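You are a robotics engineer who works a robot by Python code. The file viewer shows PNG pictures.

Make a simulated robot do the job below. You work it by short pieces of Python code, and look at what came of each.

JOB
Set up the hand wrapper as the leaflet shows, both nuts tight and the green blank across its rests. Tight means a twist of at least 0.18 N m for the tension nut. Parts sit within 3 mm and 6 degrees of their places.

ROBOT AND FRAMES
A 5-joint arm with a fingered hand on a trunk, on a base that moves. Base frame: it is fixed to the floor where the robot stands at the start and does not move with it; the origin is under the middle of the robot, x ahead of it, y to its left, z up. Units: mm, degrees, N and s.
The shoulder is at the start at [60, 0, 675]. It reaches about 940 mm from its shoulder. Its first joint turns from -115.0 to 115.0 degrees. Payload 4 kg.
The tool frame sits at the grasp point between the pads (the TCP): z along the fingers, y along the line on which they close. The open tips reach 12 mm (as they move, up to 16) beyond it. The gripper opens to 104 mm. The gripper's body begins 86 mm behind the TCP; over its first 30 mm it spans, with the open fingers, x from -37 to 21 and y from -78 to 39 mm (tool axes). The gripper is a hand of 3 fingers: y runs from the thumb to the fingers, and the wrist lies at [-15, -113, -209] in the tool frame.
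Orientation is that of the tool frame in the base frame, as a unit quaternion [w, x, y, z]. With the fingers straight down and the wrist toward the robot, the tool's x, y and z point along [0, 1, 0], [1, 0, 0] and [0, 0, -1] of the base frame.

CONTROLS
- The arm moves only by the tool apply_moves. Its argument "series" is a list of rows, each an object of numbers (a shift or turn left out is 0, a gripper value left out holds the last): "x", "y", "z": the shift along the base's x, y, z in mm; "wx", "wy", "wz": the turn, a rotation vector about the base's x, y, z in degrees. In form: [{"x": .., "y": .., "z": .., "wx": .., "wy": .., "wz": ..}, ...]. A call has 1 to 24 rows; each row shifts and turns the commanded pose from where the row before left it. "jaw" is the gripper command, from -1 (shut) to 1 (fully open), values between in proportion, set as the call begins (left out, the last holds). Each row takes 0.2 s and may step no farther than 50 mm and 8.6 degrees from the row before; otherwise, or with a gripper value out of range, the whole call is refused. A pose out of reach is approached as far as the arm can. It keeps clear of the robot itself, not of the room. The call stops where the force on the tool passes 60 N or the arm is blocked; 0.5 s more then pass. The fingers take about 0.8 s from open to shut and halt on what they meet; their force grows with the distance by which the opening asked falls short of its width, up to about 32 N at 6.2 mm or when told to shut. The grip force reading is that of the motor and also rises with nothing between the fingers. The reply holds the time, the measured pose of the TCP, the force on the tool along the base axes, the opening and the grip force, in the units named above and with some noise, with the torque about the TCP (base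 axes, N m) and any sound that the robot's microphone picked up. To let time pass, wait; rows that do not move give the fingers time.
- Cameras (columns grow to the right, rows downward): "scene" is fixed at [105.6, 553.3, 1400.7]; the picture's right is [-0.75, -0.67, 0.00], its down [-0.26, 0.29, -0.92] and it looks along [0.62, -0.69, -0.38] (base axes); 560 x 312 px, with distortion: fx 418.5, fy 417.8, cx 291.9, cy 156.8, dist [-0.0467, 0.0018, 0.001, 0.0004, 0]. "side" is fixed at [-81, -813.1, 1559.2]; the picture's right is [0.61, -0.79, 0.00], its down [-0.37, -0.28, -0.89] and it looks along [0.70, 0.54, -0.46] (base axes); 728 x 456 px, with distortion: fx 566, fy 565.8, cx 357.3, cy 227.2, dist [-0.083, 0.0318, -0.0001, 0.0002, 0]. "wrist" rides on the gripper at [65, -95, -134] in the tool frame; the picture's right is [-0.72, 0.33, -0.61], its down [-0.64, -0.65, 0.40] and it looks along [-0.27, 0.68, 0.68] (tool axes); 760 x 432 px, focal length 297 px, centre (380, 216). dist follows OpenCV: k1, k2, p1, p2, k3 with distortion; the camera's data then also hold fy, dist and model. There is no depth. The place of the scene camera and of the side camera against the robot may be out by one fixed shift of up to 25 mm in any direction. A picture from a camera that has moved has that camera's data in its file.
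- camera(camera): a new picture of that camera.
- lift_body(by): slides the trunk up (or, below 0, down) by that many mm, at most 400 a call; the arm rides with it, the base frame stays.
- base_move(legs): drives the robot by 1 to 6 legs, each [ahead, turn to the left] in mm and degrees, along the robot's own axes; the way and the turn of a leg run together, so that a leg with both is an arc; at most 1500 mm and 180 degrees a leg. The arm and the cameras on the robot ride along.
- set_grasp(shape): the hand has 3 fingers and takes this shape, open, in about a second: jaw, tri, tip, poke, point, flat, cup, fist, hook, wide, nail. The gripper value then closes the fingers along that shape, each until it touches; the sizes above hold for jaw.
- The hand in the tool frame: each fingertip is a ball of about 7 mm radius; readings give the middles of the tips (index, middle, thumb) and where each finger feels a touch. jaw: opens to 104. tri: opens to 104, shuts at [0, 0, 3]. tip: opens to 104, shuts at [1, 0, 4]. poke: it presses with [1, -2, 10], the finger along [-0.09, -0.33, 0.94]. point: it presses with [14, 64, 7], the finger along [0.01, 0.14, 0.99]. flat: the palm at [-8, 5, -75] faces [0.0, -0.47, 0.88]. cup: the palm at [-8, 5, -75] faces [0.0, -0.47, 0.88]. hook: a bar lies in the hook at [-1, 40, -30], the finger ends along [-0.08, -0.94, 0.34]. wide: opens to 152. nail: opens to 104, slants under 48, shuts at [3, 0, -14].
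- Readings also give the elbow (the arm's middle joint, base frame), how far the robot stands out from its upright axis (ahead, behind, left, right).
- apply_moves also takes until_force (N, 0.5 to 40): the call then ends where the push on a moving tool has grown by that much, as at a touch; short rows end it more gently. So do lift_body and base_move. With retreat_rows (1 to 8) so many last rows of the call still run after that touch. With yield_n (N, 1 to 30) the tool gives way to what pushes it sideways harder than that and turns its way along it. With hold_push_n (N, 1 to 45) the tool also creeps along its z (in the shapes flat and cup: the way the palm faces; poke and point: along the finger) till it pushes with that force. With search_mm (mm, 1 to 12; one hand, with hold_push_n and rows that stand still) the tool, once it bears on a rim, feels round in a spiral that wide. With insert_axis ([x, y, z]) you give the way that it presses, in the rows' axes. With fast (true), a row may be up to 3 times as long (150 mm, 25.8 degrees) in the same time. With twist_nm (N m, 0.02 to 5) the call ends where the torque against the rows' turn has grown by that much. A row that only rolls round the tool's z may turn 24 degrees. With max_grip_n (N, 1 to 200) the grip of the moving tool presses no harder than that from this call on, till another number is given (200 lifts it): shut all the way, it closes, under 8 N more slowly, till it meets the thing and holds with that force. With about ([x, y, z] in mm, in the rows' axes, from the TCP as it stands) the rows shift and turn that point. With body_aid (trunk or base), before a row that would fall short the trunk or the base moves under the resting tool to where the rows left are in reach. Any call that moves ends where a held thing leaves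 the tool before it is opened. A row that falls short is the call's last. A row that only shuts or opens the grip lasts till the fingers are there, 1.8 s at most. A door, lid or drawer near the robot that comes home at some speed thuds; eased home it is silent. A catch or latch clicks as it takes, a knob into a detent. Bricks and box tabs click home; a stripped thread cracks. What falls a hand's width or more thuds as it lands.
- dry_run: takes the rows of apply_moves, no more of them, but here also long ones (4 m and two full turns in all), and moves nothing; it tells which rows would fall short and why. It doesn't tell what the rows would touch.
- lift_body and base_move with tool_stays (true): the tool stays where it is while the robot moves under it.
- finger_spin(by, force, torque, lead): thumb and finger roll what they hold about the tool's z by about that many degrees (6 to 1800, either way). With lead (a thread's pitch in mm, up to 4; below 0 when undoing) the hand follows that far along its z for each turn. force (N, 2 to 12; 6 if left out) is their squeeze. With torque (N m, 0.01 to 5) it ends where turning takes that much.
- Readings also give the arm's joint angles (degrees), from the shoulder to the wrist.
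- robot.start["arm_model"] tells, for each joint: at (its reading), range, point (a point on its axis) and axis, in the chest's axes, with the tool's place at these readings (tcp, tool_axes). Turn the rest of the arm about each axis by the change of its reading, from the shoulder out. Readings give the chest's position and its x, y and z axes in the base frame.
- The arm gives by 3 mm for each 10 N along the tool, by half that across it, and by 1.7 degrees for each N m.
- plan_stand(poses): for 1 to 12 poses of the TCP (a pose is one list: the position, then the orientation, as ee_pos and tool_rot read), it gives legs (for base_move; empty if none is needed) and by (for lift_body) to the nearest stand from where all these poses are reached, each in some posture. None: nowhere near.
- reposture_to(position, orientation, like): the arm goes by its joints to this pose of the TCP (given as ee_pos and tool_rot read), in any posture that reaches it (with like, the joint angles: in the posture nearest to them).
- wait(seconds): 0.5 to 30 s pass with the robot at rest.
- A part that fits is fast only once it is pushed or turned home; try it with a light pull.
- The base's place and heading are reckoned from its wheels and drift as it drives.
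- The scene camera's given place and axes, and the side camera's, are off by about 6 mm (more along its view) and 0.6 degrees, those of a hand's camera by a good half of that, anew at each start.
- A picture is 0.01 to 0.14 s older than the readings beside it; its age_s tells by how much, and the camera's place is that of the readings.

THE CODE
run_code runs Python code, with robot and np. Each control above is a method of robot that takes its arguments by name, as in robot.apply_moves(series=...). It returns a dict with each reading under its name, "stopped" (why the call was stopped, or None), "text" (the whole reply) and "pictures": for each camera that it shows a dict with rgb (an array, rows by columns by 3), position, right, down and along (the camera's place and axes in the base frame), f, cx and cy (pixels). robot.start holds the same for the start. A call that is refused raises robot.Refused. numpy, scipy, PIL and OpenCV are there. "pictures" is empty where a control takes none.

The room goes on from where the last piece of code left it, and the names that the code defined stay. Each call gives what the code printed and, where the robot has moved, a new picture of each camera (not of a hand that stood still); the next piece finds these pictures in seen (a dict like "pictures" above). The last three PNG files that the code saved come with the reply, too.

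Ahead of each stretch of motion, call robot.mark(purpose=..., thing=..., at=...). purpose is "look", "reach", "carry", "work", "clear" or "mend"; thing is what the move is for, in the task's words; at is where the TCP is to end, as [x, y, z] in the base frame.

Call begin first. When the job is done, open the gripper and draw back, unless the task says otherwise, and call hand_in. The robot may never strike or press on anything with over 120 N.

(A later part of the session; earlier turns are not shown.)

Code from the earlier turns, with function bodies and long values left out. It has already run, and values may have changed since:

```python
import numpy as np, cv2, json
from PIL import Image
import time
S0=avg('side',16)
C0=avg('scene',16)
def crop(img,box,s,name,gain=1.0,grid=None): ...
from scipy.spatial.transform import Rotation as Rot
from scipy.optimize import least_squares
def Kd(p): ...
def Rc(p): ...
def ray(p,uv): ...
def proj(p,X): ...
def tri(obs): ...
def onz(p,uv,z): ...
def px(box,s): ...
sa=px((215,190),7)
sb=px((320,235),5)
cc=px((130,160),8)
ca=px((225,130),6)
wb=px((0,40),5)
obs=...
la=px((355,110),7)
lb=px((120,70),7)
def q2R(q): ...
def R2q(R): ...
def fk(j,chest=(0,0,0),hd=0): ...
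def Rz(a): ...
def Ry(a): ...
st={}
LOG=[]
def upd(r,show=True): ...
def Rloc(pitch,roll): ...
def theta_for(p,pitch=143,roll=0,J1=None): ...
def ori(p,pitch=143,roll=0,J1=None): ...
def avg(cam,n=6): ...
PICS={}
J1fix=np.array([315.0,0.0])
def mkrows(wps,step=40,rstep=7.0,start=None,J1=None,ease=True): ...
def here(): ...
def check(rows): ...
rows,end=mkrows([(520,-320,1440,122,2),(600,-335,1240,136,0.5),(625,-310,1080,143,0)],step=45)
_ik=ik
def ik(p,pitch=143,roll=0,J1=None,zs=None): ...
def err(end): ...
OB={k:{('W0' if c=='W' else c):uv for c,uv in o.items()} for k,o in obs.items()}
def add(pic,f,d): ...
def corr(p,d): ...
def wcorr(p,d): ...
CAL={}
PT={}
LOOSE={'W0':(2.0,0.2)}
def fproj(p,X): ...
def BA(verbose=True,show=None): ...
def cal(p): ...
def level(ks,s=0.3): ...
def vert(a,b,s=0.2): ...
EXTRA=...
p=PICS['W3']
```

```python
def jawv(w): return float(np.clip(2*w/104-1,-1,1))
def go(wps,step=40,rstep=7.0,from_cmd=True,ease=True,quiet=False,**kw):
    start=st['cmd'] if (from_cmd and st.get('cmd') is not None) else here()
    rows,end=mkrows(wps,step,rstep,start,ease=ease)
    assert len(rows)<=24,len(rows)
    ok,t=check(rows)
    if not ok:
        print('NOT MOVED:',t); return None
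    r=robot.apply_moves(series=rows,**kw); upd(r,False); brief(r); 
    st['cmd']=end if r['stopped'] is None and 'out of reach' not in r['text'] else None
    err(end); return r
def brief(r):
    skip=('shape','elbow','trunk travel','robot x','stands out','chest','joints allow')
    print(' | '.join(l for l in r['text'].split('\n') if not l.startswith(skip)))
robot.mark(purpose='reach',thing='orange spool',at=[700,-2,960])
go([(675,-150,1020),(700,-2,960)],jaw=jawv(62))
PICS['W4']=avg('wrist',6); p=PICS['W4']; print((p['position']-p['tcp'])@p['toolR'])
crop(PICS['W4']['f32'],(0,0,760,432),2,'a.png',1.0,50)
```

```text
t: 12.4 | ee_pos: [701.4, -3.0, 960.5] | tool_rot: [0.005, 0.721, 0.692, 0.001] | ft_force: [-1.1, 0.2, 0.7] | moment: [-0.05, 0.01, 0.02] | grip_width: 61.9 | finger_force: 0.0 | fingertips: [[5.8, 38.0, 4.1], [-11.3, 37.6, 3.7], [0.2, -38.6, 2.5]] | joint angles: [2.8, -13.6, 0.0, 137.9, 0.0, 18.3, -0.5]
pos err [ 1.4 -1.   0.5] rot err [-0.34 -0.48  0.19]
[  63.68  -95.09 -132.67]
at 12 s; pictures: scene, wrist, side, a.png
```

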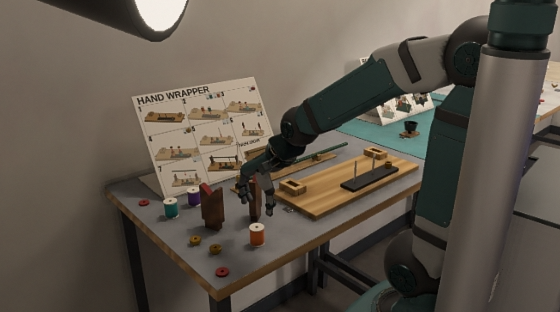

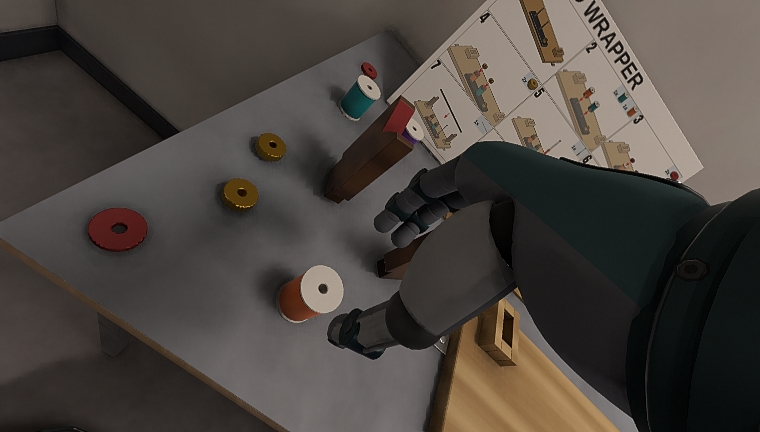

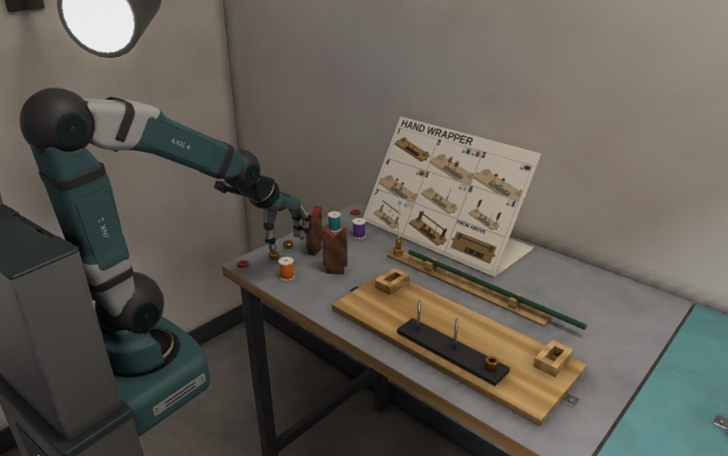

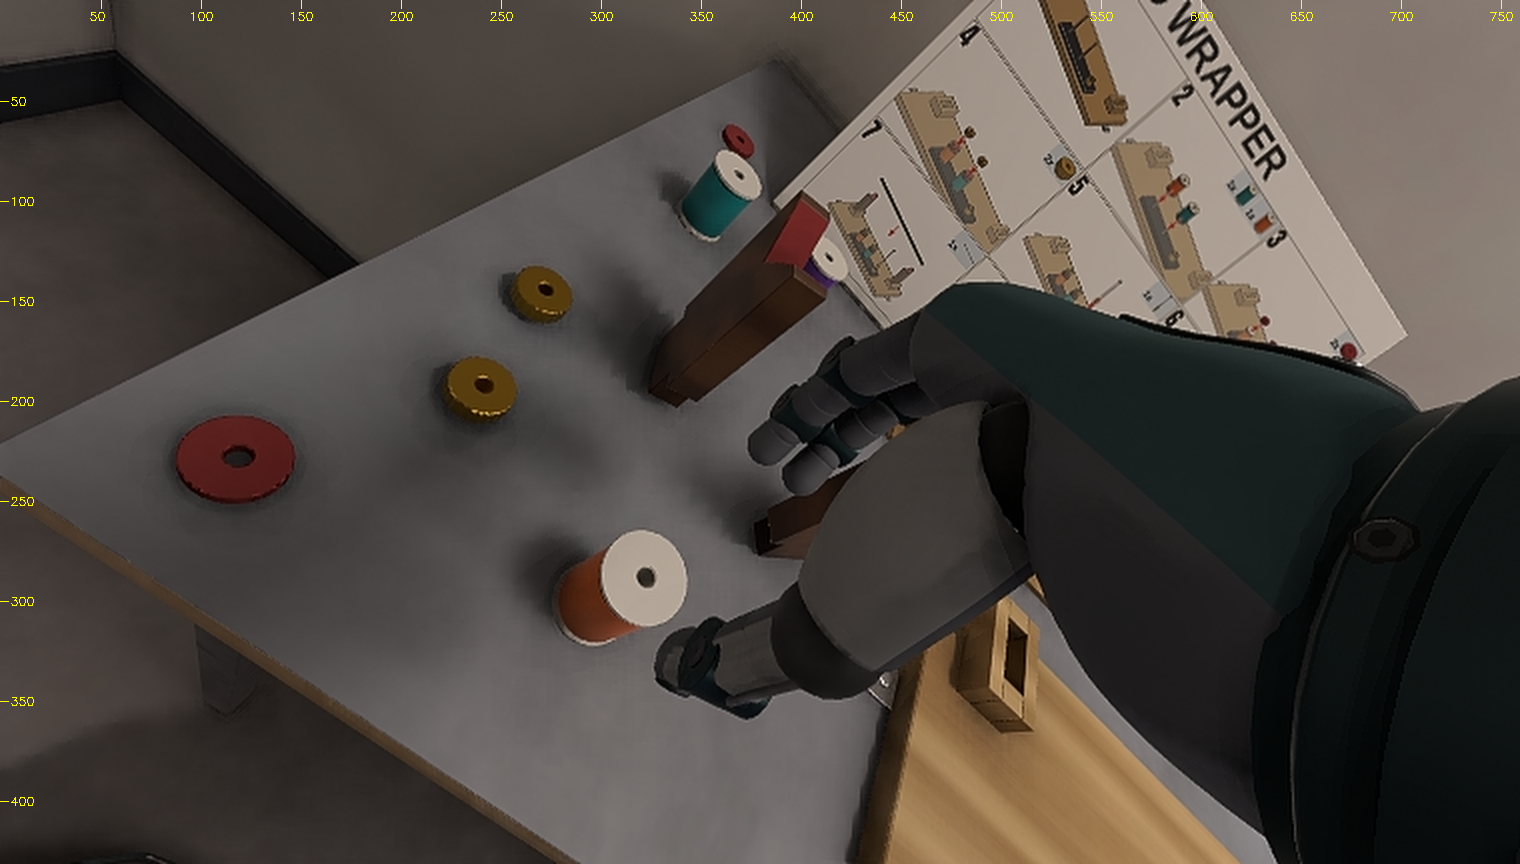

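```python
W=PICS['W4']['f32']
crop(W,(70,110,360,335),5,'a.png',1.6,10)
crop(W,(310,45,450,215),7,'b.png',1.6,10)
crop(W,(400,0,720,200),4.5,'c.png',1.5,10)
```

```text
at 12 s; pictures: a.png, b.png, c.png
```

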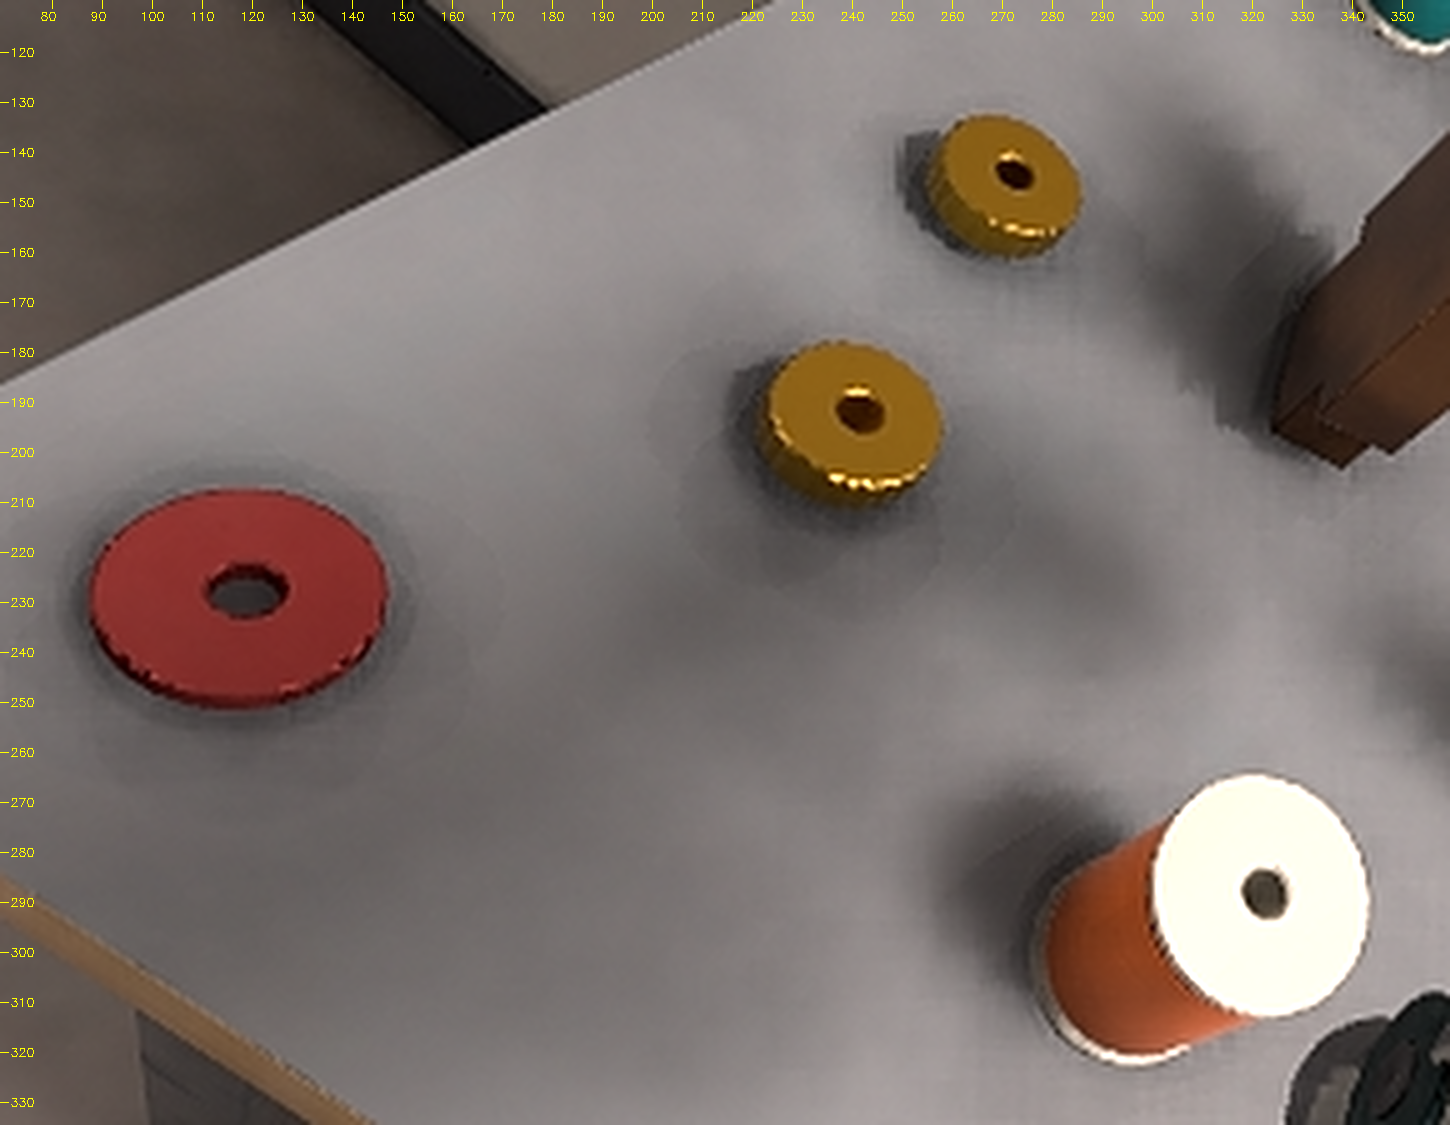

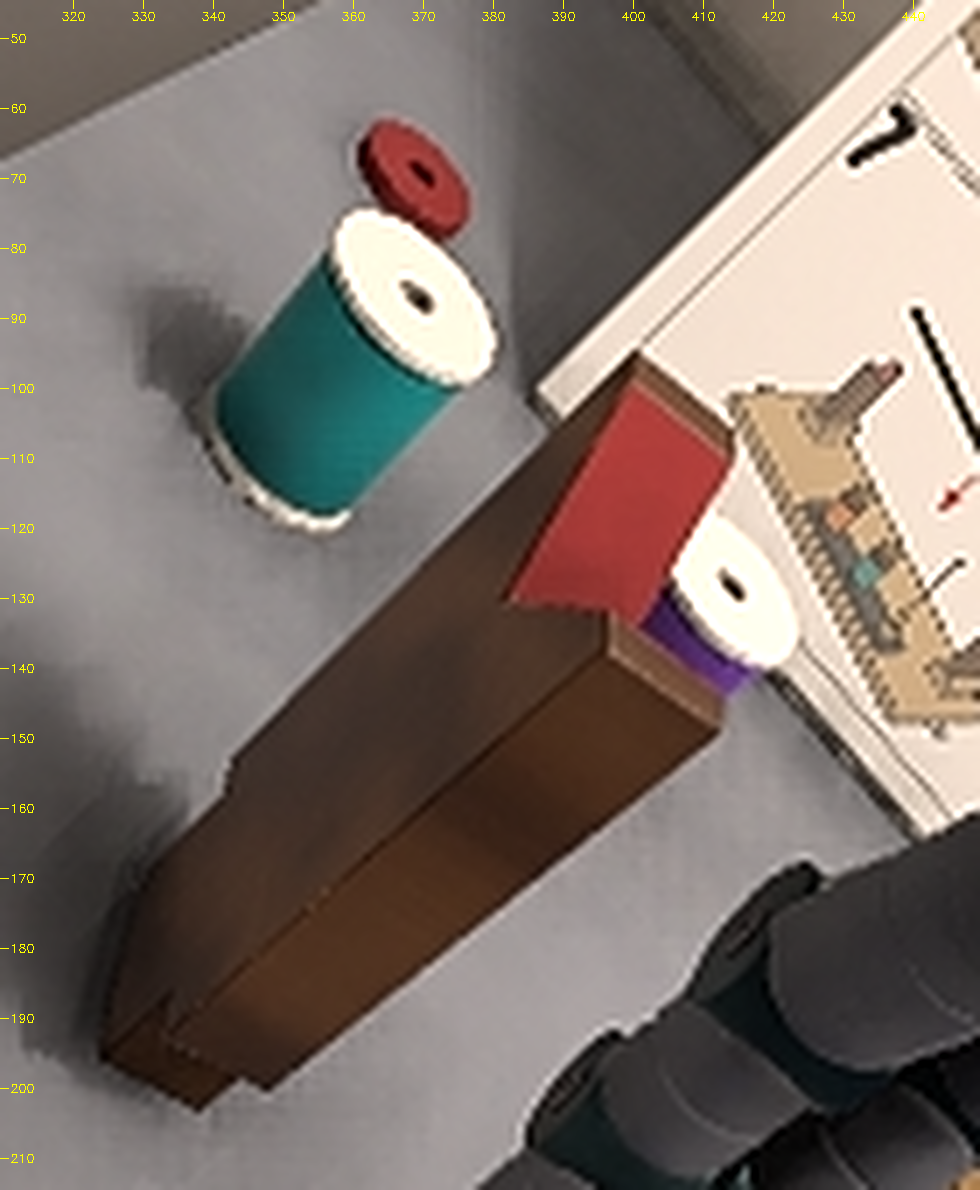

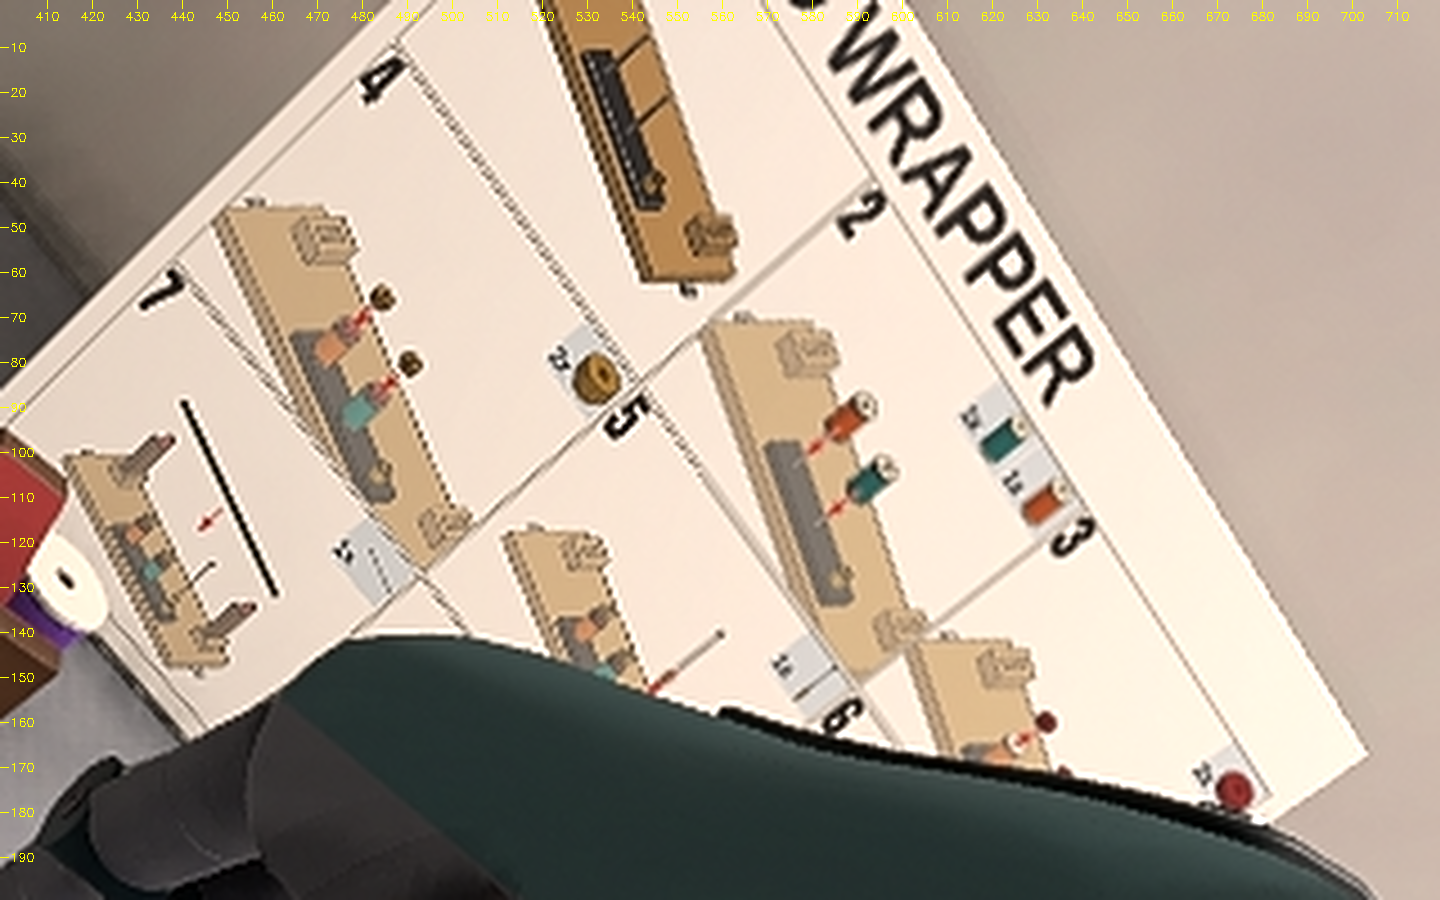

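```python
add('W4',px((70,110),5),dict(w1=(247,590),n1=(860,410),n2=(1014,172),orange=(1266,894)))
add('W4',px((310,45),7),dict(w2=(421,173),teal=(417,297),purple=(733,587),lfBL=(535,390)))
add('W4',px((400,0),4.5),dict(lfTR=(1369,754)))
BA(show=['orange','teal','w1','w2','n1','n2','pin1','pin2','sock','W4'])
def overlay(p,box,s,name,curves=(),pts=(),gain=1.5):
    x0,y0,x1,y1=box
    c=cv2.resize(p['f32'][y0:y1,x0:x1],None,fx=s,fy=s,interpolation=cv2.INTER_LANCZOS4)
    c=np.clip(255*(np.clip(c,0,255)*gain/255)**0.8,0,255).astype(np.uint8).copy()
    T=lambda uv:((np.atleast_2d(uv)-[x0,y0]+0.5)*s)
    for X in curves:
        U=T(fproj(p,np.array(X,float))); cv2.polylines(c,[np.round(U*16).astype(np.int32)],False,(0,255,0),1,cv2.LINE_AA,4)
    for X in pts:
        U=T(fproj(p,np.array(X,float)))[0]; cv2.drawMarker(c,(int(U[0]),int(U[1])),(0,255,255),cv2.MARKER_CROSS,10,1)
    Image.fromarray(c).save(name)
def circ(c,r,n=(0,0,1)):
    n=np.array(n,float); n/=np.linalg.norm(n); a=np.cross(n,[1,0.1,0.2]); a/=np.linalg.norm(a); b=np.cross(n,a); t=np.linspace(0,2*np.pi,49)
    return np.array(c)+r*(np.outer(np.cos(t),a)+np.outer(np.sin(t),b))
# nominal camera-in-tool from all pictures so far
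def camtool():
    P_=[];R_=[]
    for k,p in PICS.items():
        if k in('S','C'): continue
        tcp=p.get('tcp',np.array(robot.start['ee_pos'])); R=p.get('toolR',q2R(robot.start['tool_rot']))
        P_.append((p['position']-tcp)@R); R_.append(R.T@Rc(p))
    return np.array(P_),Rot.from_matrix(np.array(R_))
P_,R_=camtool(); print(P_, P_.mean(0)); print(R_.mean().as_matrix().T, np.degrees((R_*R_.mean().inv()).as_rotvec()))
CT=np.array([65,-94.8,-133.8]); CR=R_.mean().as_matrix()
def tool_of(p):
    R=Rc(p)@CR.T; return p['position']-R@CT,R
p=cal(PICS['W4']); t,R=tool_of(PICS['W4']); print(t)
tips=[t+R@np.array(f) for f in st['r']['fingertips']]
overlay(p,(270,190,440,370),7,'a.png',[circ(f,7,f-p['position']) for f in tips]+[circ(PT['orange'],17),circ(PT['orange'],3.5),circ(PT['orange']-[0,0,46],17)],tips,2.0)
```

```text
shift [-0.09  2.2  13.51] S [ 0.03  1.07  2.51 -0.06 -0.17  0.44] C [-0.04 -1.93 -3.9   0.    0.41 -0.36]
wrist [ 0.62  0.64 -3.34 -0.23  0.01 -0.14 -0.56 -0.57] sd [1.62 1.76 2.09 0.15 0.13 0.12] cost 42.512106914544795
W4 [-0.02 -0.01  0.16 -0.01 -0.04  0.02]
orange [701.09  -1.24 906.45] sd [1.9  1.6  2.76] {}
teal [951.62  61.42 906.4 ] sd [3.   2.18 2.77] {}
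w1 [677.15 122.35 867.49] sd [1.83 1.7  2.86] {}
w2 [1062.91   76.41  867.52] sd [3.55 2.49 2.89] {}
n1 [745.14  85.16 875.5 ] sd [2.14 1.75 2.84] {}
n2 [805.63  94.73 875.52] sd [2.43 1.89 2.84] {}
pin1 [ 681.66 -368.64  959.16] sd [1.92 2.   2.56] {}
pin2 [ 672.97 -452.71  959.17] sd [2.03 2.16 2.56] {}
sock [ 665.13 -529.75  909.46] sd [2.2  2.36 2.69] {}
mortR [ 758.07 -610.18  901.17] sd [2.58 2.69 2.78] {'S': [-0.1, 1.2]}
[[  65.25  -94.42 -134.66]
 [  64.81  -94.38 -134.66]
 [  64.26  -94.   -133.95]
 [  65.51  -94.51 -133.7 ]
 [  63.68  -95.09 -132.67]] [  64.7   -94.48 -133.93]
[[-0.72  0.33 -0.61]
 [-0.64 -0.65  0.41]
 [-0.27  0.68  0.68]] [[-0.01  0.08  0.03]
 [-0.04  0.03 -0.08]
 [-0.1  -0.04 -0.02]
 [ 0.04  0.04  0.02]
 [ 0.1  -0.11  0.06]]
[700.76  -4.66 959.34]
at 12 s; pictures: a.png
```

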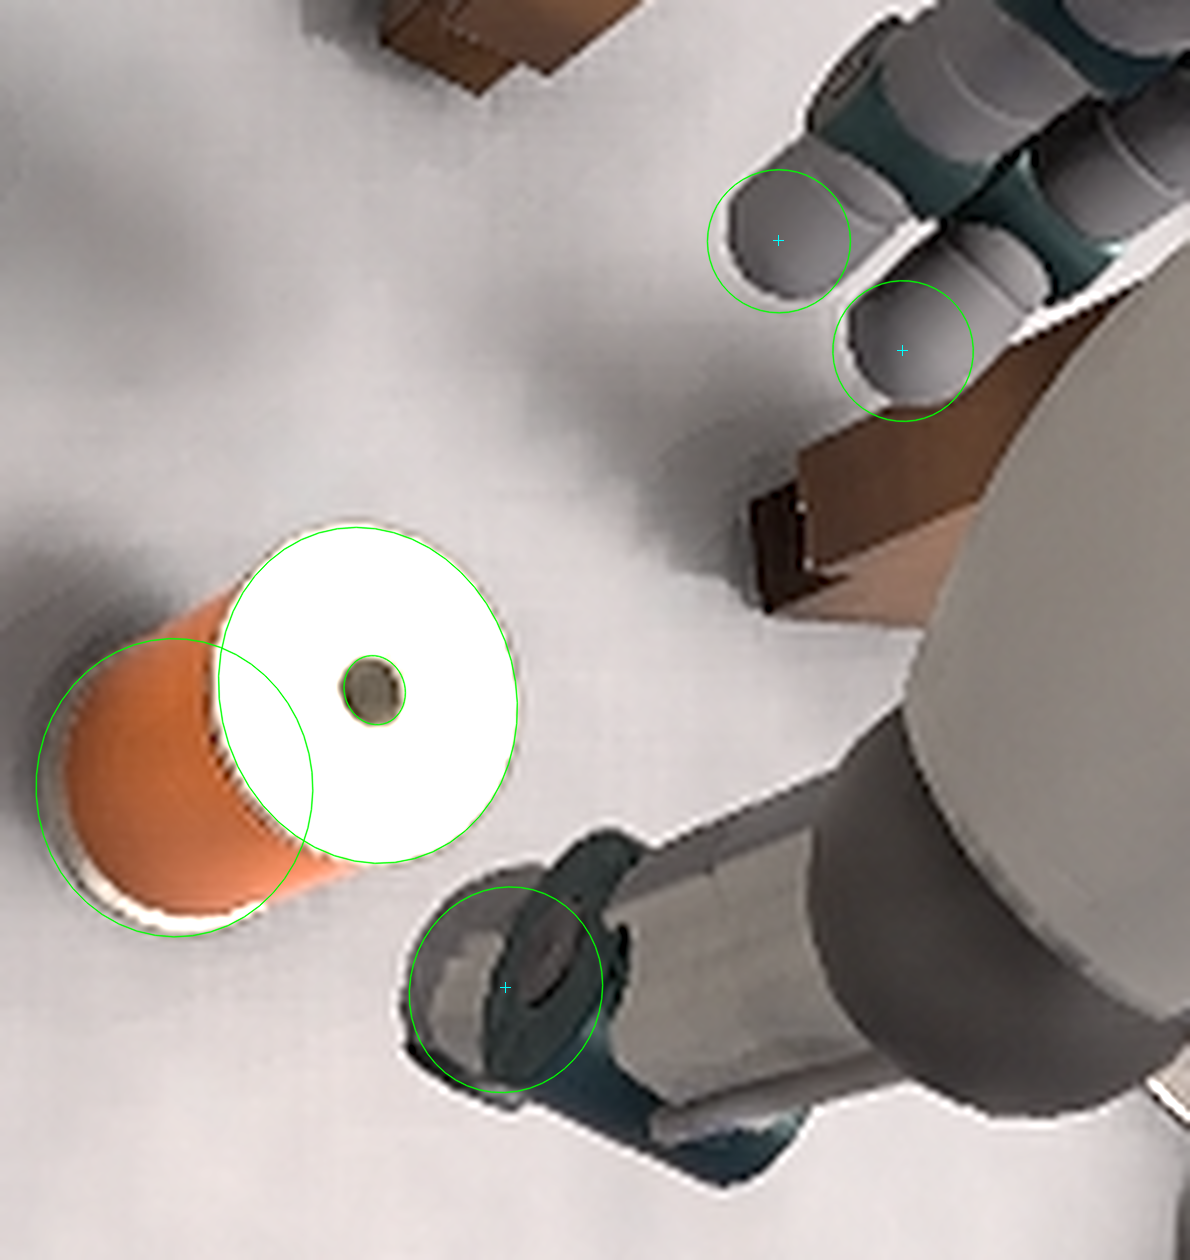

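```python
print(seen['wrist']['position'],PICS['W4']['position'],seen['wrist']['along'],PICS['W4']['along'],PICS['W4']['sd'])
for i in range(3):
    time.sleep(0.4); p=robot.camera(camera='wrist')['pictures']['wrist']; print(p['position'],p['along']*100,p['age_s'])
j=st['j']; print(fk(j,st['chest'],st['hd'])[0], st['r']['chest position'],st['r']['elbow'])
print(st['r']['pictures'].keys())
for k,p in st['r']['pictures'].items(): print(k,p['position'])
```

```text
[ 607.9   65.3 1092. ] [ 607.9   65.3 1092. ] [ 0.68 -0.3  -0.67] [ 0.68 -0.3  -0.67] [0. 0. 0.]
[ 607.9   65.3 1092. ] [ 67.69 -30.06 -67.19] 0.122
[ 607.9   65.3 1092. ] [ 67.69 -30.06 -67.19] 0.122
[ 607.9   65.3 1092. ] [ 67.69 -30.06 -67.19] 0.122
[701.43  -4.03 959.  ] [255.7, 0.3, 997.8] [272.7, 1.5, 1338.1]
dict_keys([])
at 12 s; pictures: none, as the robot has not moved
```

```python
CTS=[]
def sense(name=None,n=1):
    p=avg('wrist',n); r=st['r']
    e=np.array(r['ee_pos']); Re=q2R(r['tool_rot'])
    CTS.append(((p['position']-e)@Re,Re.T@Rc(p)))
    t,R=tool_of(p); st['p'],st['R']=t,R; p['tips']=np.array(r['fingertips']); p['tcp_c']=t; p['R_c']=R
    if name: PICS[name]=p
    return p
for a,b in zip(P_,R_.as_matrix()): CTS.append((a,b))
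def go(wps,step=40,rstep=7.0,from_cmd=False,ease=True,extra=0,**kw):
    start=st['cmd'] if (from_cmd and st.get('cmd') is not None) else here()
    rows,end=mkrows(wps,step,rstep,start,ease=ease)
    rows+= [dict(x=0.0)]*extra
    assert len(rows)<=24,len(rows)
    ok,t=check(rows)
    if not ok:
        print('NOT MOVED:',t); return None
    r=robot.apply_moves(series=rows,**kw); upd(r,False); brief(r); sense()
    st['cmd']=end if r['stopped'] is None and 'out of reach' not in r['text'] else None
    print('tcp',st['p'],end=' '); err(end); return r
def do(rows,**kw):
    r=robot.apply_moves(series=rows,**kw); upd(r,False); brief(r); sense(); print('tcp',st['p']); return r
def tcp_for(X,off,pitch=143,roll=0):
    t=np.array(X,float)
    for i in range(4): t=np.array(X,float)-ori(t,pitch,roll,J1fix)@np.array(off,float)
    return t
st['p'],st['R']=tool_of(PICS['W4'])
g=tcp_for(PT['orange'],(-2.5,0.5,-13)); print(g,ik(g))
robot.mark(purpose='reach',thing='orange spool',at=g.tolist())
go([g+[0,0,30],g],step=20)
p=sense('W5',5)
overlay(cal(p),(290,200,440,360),7,'a.png',[circ(PT['orange'],17.2),circ(PT['orange'],3.5),circ(PT['orange']-[0,0,45],17.2)],[],1.6)
```

```text
[700.68   1.27 893.45] [ -2.05  -5.46 143.01   5.45   0.  ]
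t: 13.9 | ee_pos: [701.1, 4.9, 894.1] | tool_rot: [-0.001, 0.719, 0.695, 0.001] | ft_force: [0.2, -0.4, 0.9] | moment: [0.0, 0.02, -0.01] | grip_width: 61.9 | finger_force: 0.1 | fingertips: [[5.8, 38.0, 4.1], [-11.3, 37.6, 3.7], [0.2, -38.6, 2.5]] | joint angles: [1.7, -5.5, 0.0, 143.1, 0.0, 5.4, 0.3]
tcp [700.49   2.5  893.44] pos err [-0.2   1.22 -0.01] rot err [ 0.15  0.06 -0.  ]
at 14 s; pictures: scene, wrist, side, a.png
```

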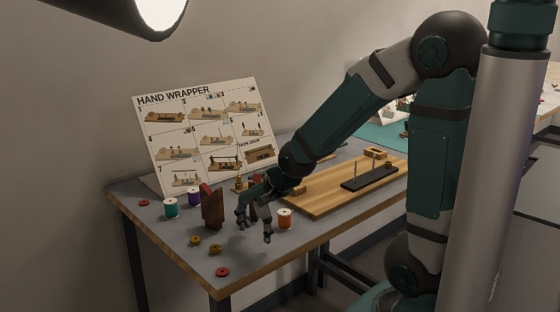

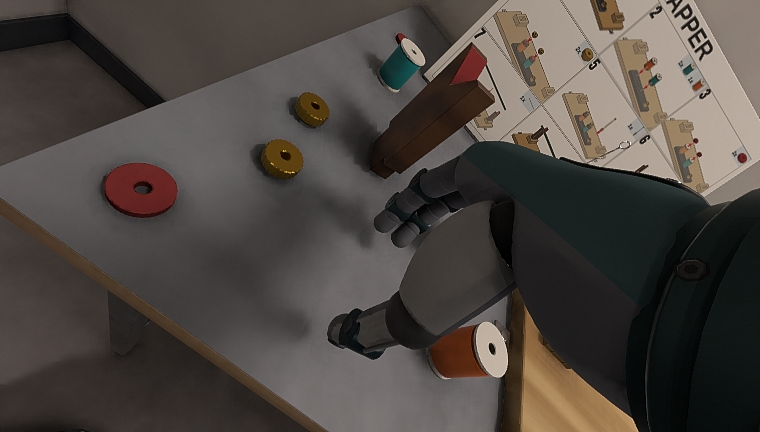

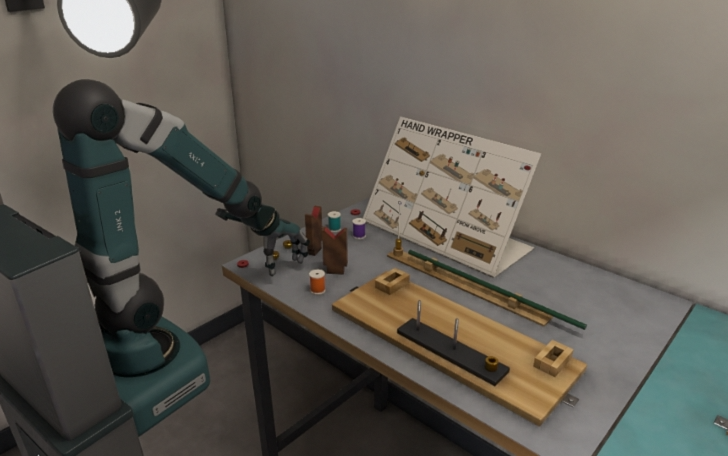

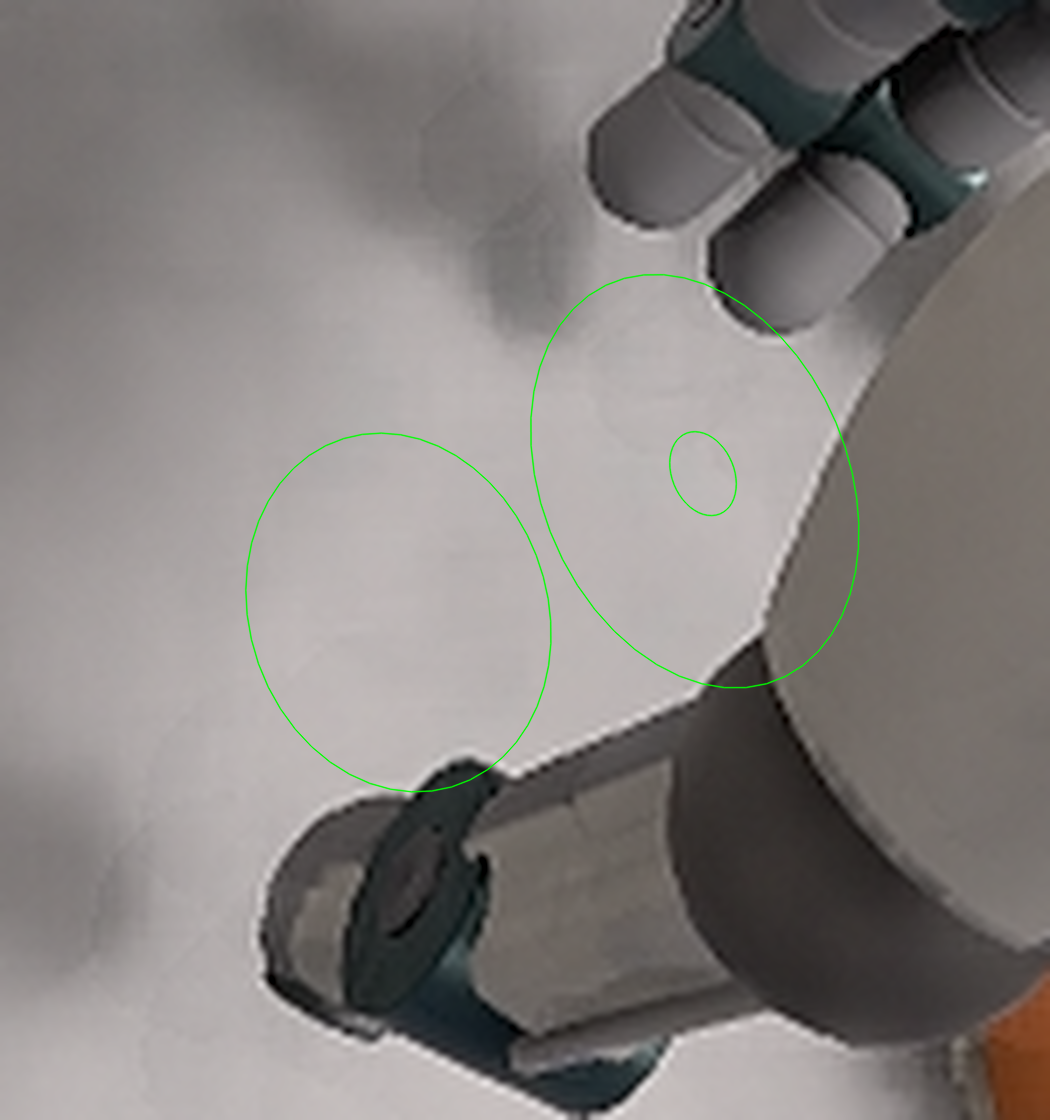

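```python
S1=avg('side',8); C1=avg('scene',8)
crop(S1['f32'],(215,190,425,310),7,'a.png',1.4,10)
crop(C1['f32'],(170,160,330,290),8,'b.png',1.4,10)
crop(PICS['W5']['f32'],(400,290,580,420),7,'c.png',1.6,10)
print(LOG[-1])
```

```text
t: 13.9
ee_pos: [701.1, 4.9, 894.1]
tool_rot: [-0.001, 0.719, 0.695, 0.001]
ft_force: [0.2, -0.4, 0.9]
moment: [0.0, 0.02, -0.01]
grip_width: 61.9
finger_force: 0.1
shape: jaw
fingertips: [[5.8, 38.0, 4.1], [-11.3, 37.6, 3.7], [0.2, -38.6, 2.5]]
joint angles: [1.7, -5.5, 0.0, 143.1, 0.0, 5.4, 0.3]
elbow: [318.9, -0.5, 1342.2]
joints allow a turn about the tool's z of: [0.0, 0.0]
trunk travel left (down, up): [-513.0, 477.0]
robot x, y, heading: [253.5, -0.4, -0.2]
stands out: [515.0, 286.0, 326.0, 326.0]
chest position: [255.7, 0.3, 997.7]
chest axes: [[1.0, -0.0005, 0.0], [0.0005, 1.0, -0.0001], [0.0, 0.0001, 1.0]]
at 14 s; pictures: a.png, b.png, c.png
```

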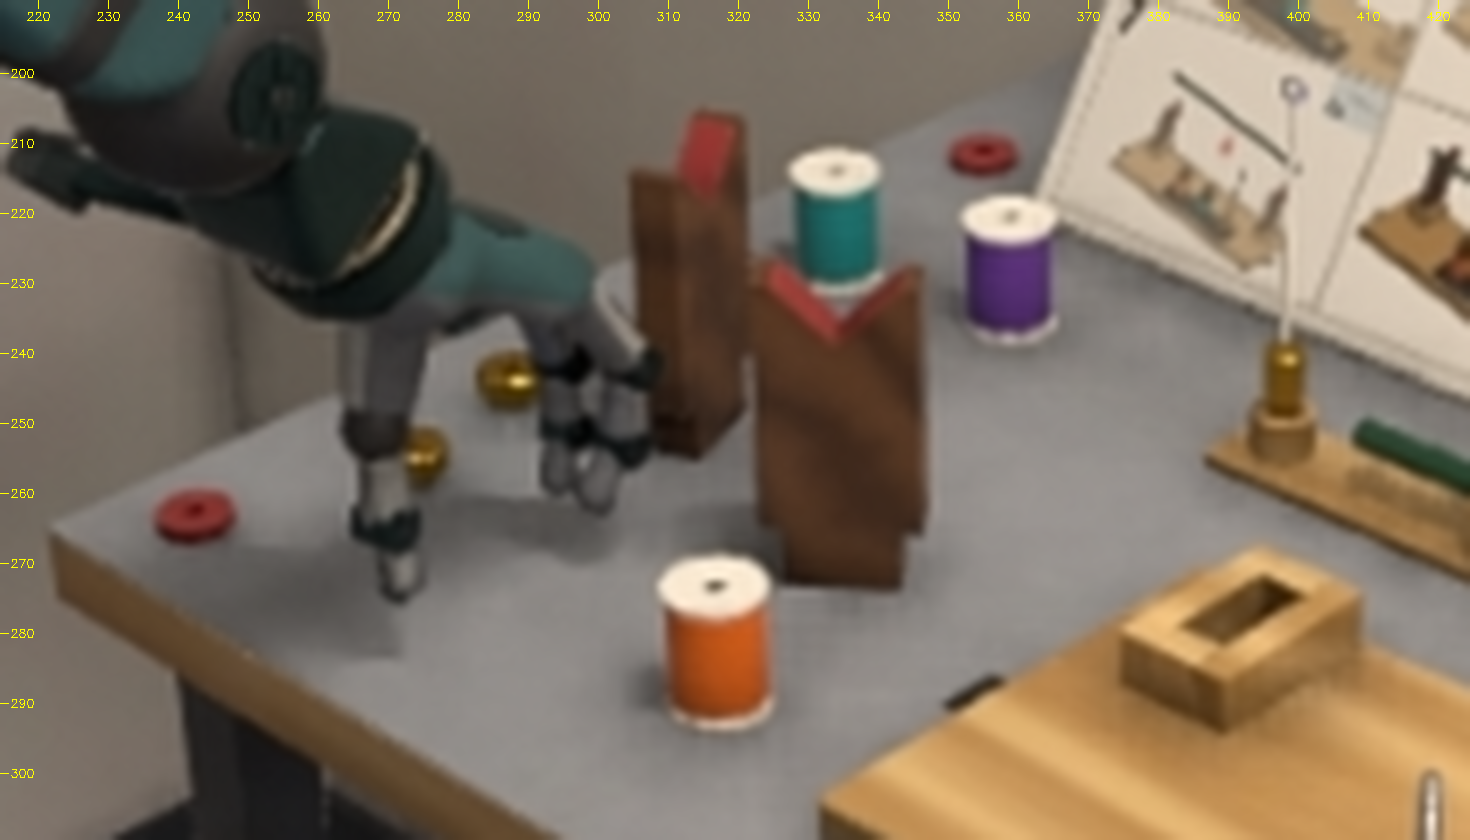

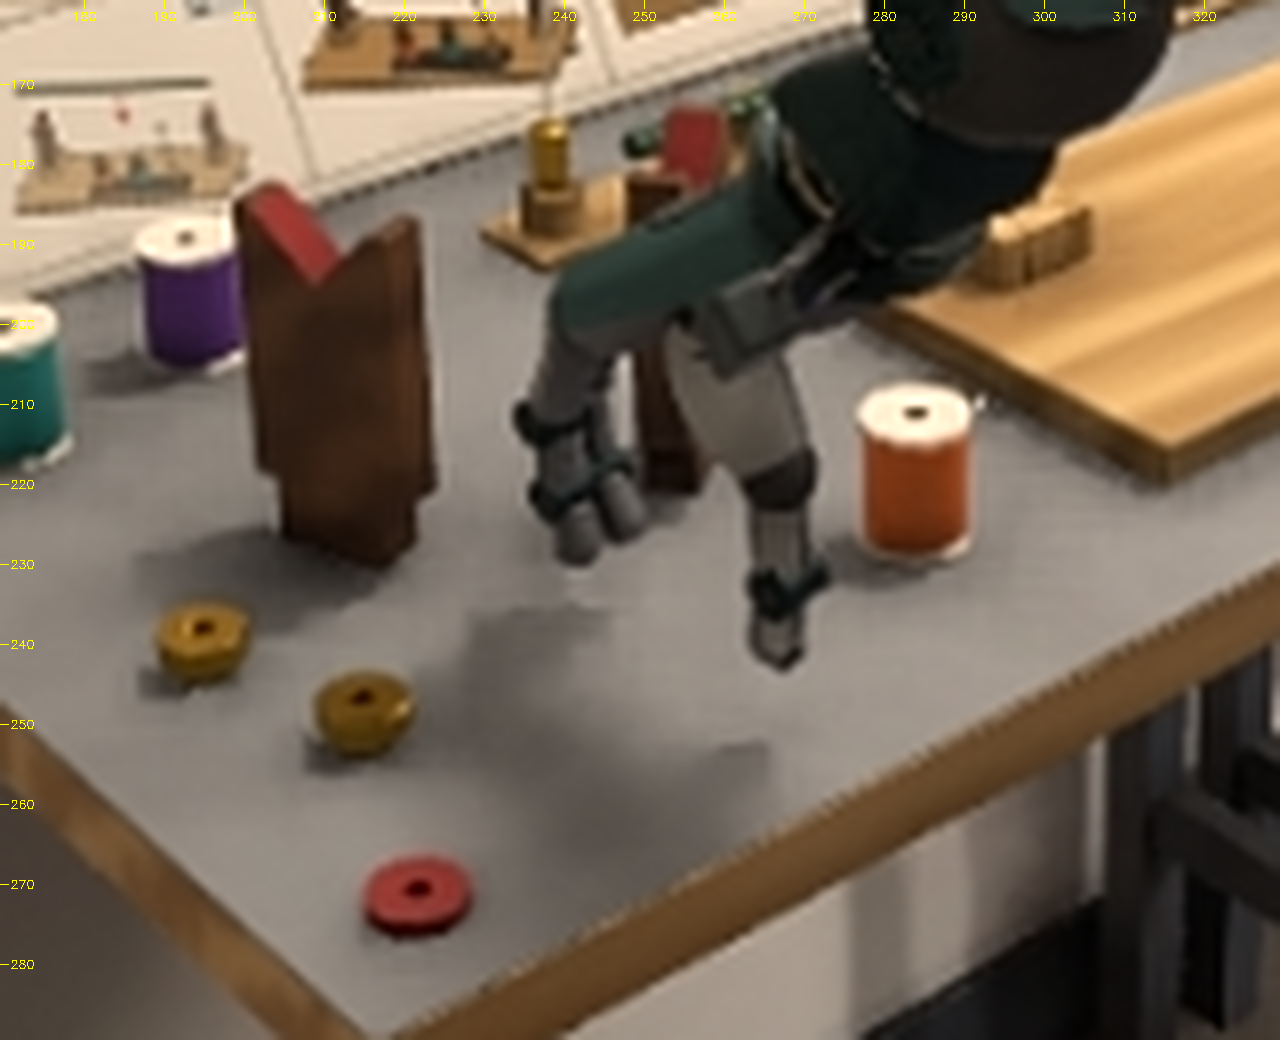

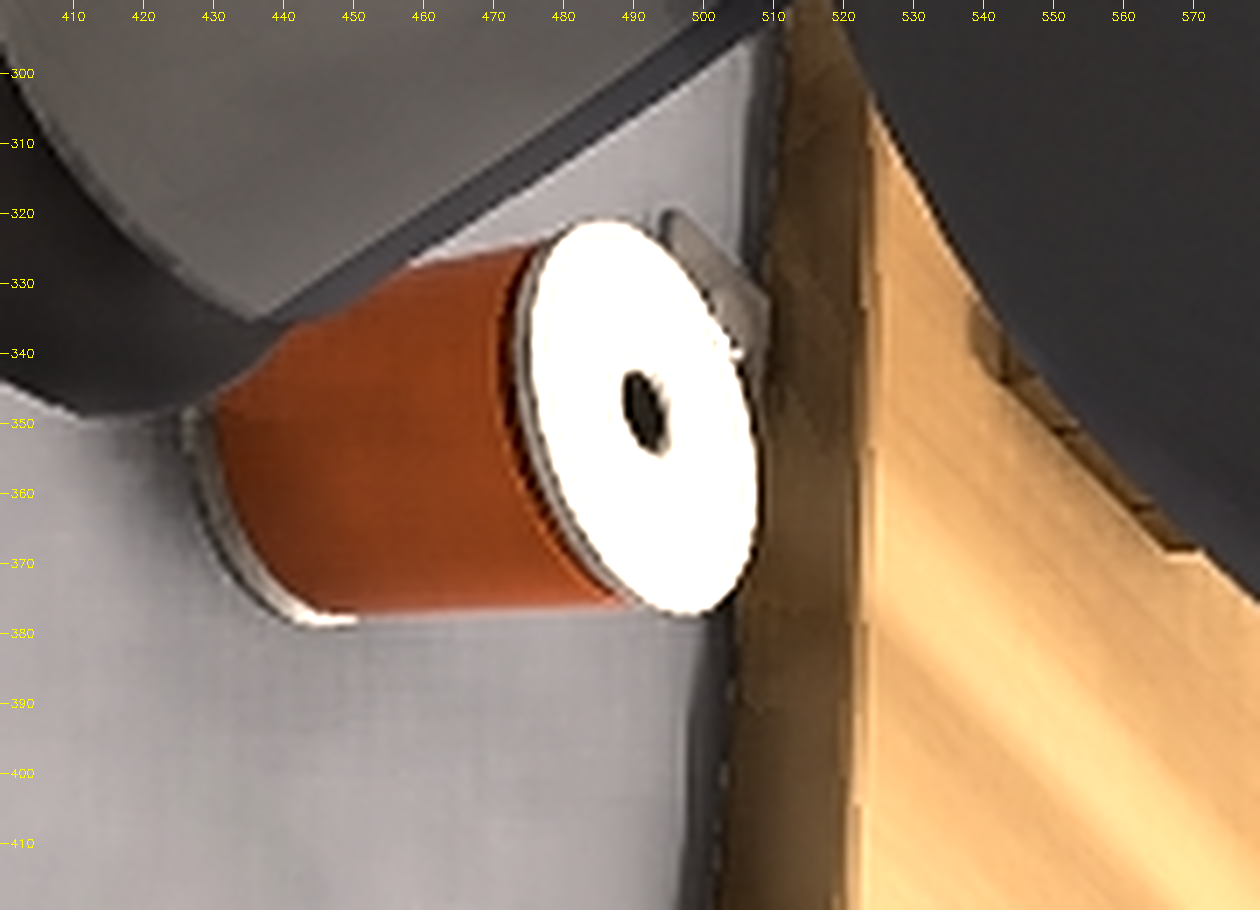

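```python
add('S',sa,dict(orange2=(715,586))); add('C',px((170,160),8),dict(orange2=(916,412))); add('W5',px((400,290),7),dict(orange2=(646,413)))
def montage(p,keys,name,h=15,s=10,gain=1.5,cols=4):
    tiles=[];org={}
    for k in keys:
        X=PT[k] if isinstance(k,str) else k[1]; k=k if isinstance(k,str) else k[0]
        u=fproj(p,X); x0,y0=int(round(u[0]))-h,int(round(u[1]))-h
        img=cv2.copyMakeBorder(p['f32'],100,100,100,100,cv2.BORDER_CONSTANT)
        c=img[y0+100:y0+100+2*h,x0+100:x0+100+2*h]
        if c.shape[:2]!=(2*h,2*h): c=np.zeros((2*h,2*h,3),np.float32)
        c=cv2.resize(c,None,fx=s,fy=s,interpolation=cv2.INTER_LANCZOS4); c=np.clip(c*gain,0,255).astype(np.uint8).copy()
        U=(u-[x0,y0]+0.5)*s; cv2.drawMarker(c,(int(U[0]),int(U[1])),(0,255,0),cv2.MARKER_CROSS,8,1); cv2.putText(c,k,(3,14),0,0.5,(0,255,255),1)
        i=len(tiles); org[k]=(x0-(i%cols)*2*h,y0-(i//cols)*2*h); tiles.append(c)
    while len(tiles)%cols: tiles.append(np.zeros_like(tiles[0]))
    Image.fromarray(np.vstack([np.hstack(tiles[i:i+cols]) for i in range(0,len(tiles),cols)])).save(name)
    def put(pic,**d):
        for k,v in d.items(): OB.setdefault(k,{})[pic]=(org[k][0]+v[0]/s-0.5,org[k][1]+v[1]/s-0.5)
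    return put
put=montage(cal(PICS['W5']),['w1','n1','n2','teal','w2','lfBL','guidering'],'a.png')
print(tri([(CAL['S'],OB['orange2']['S']),(CAL['C'],OB['orange2']['C']),(cal(PICS['W5']),OB['orange2']['W5'])]))
crop(PICS['W5']['f32'],(470,0,760,200),5,'b.png',1.4,10)
```

```text
(array([701.15, -95.14, 906.47]), [array([-0.1,  0.1]), array([0.2, 0.2]), array([ 0.5, -1.3])])
at 14 s; pictures: a.png, b.png
```

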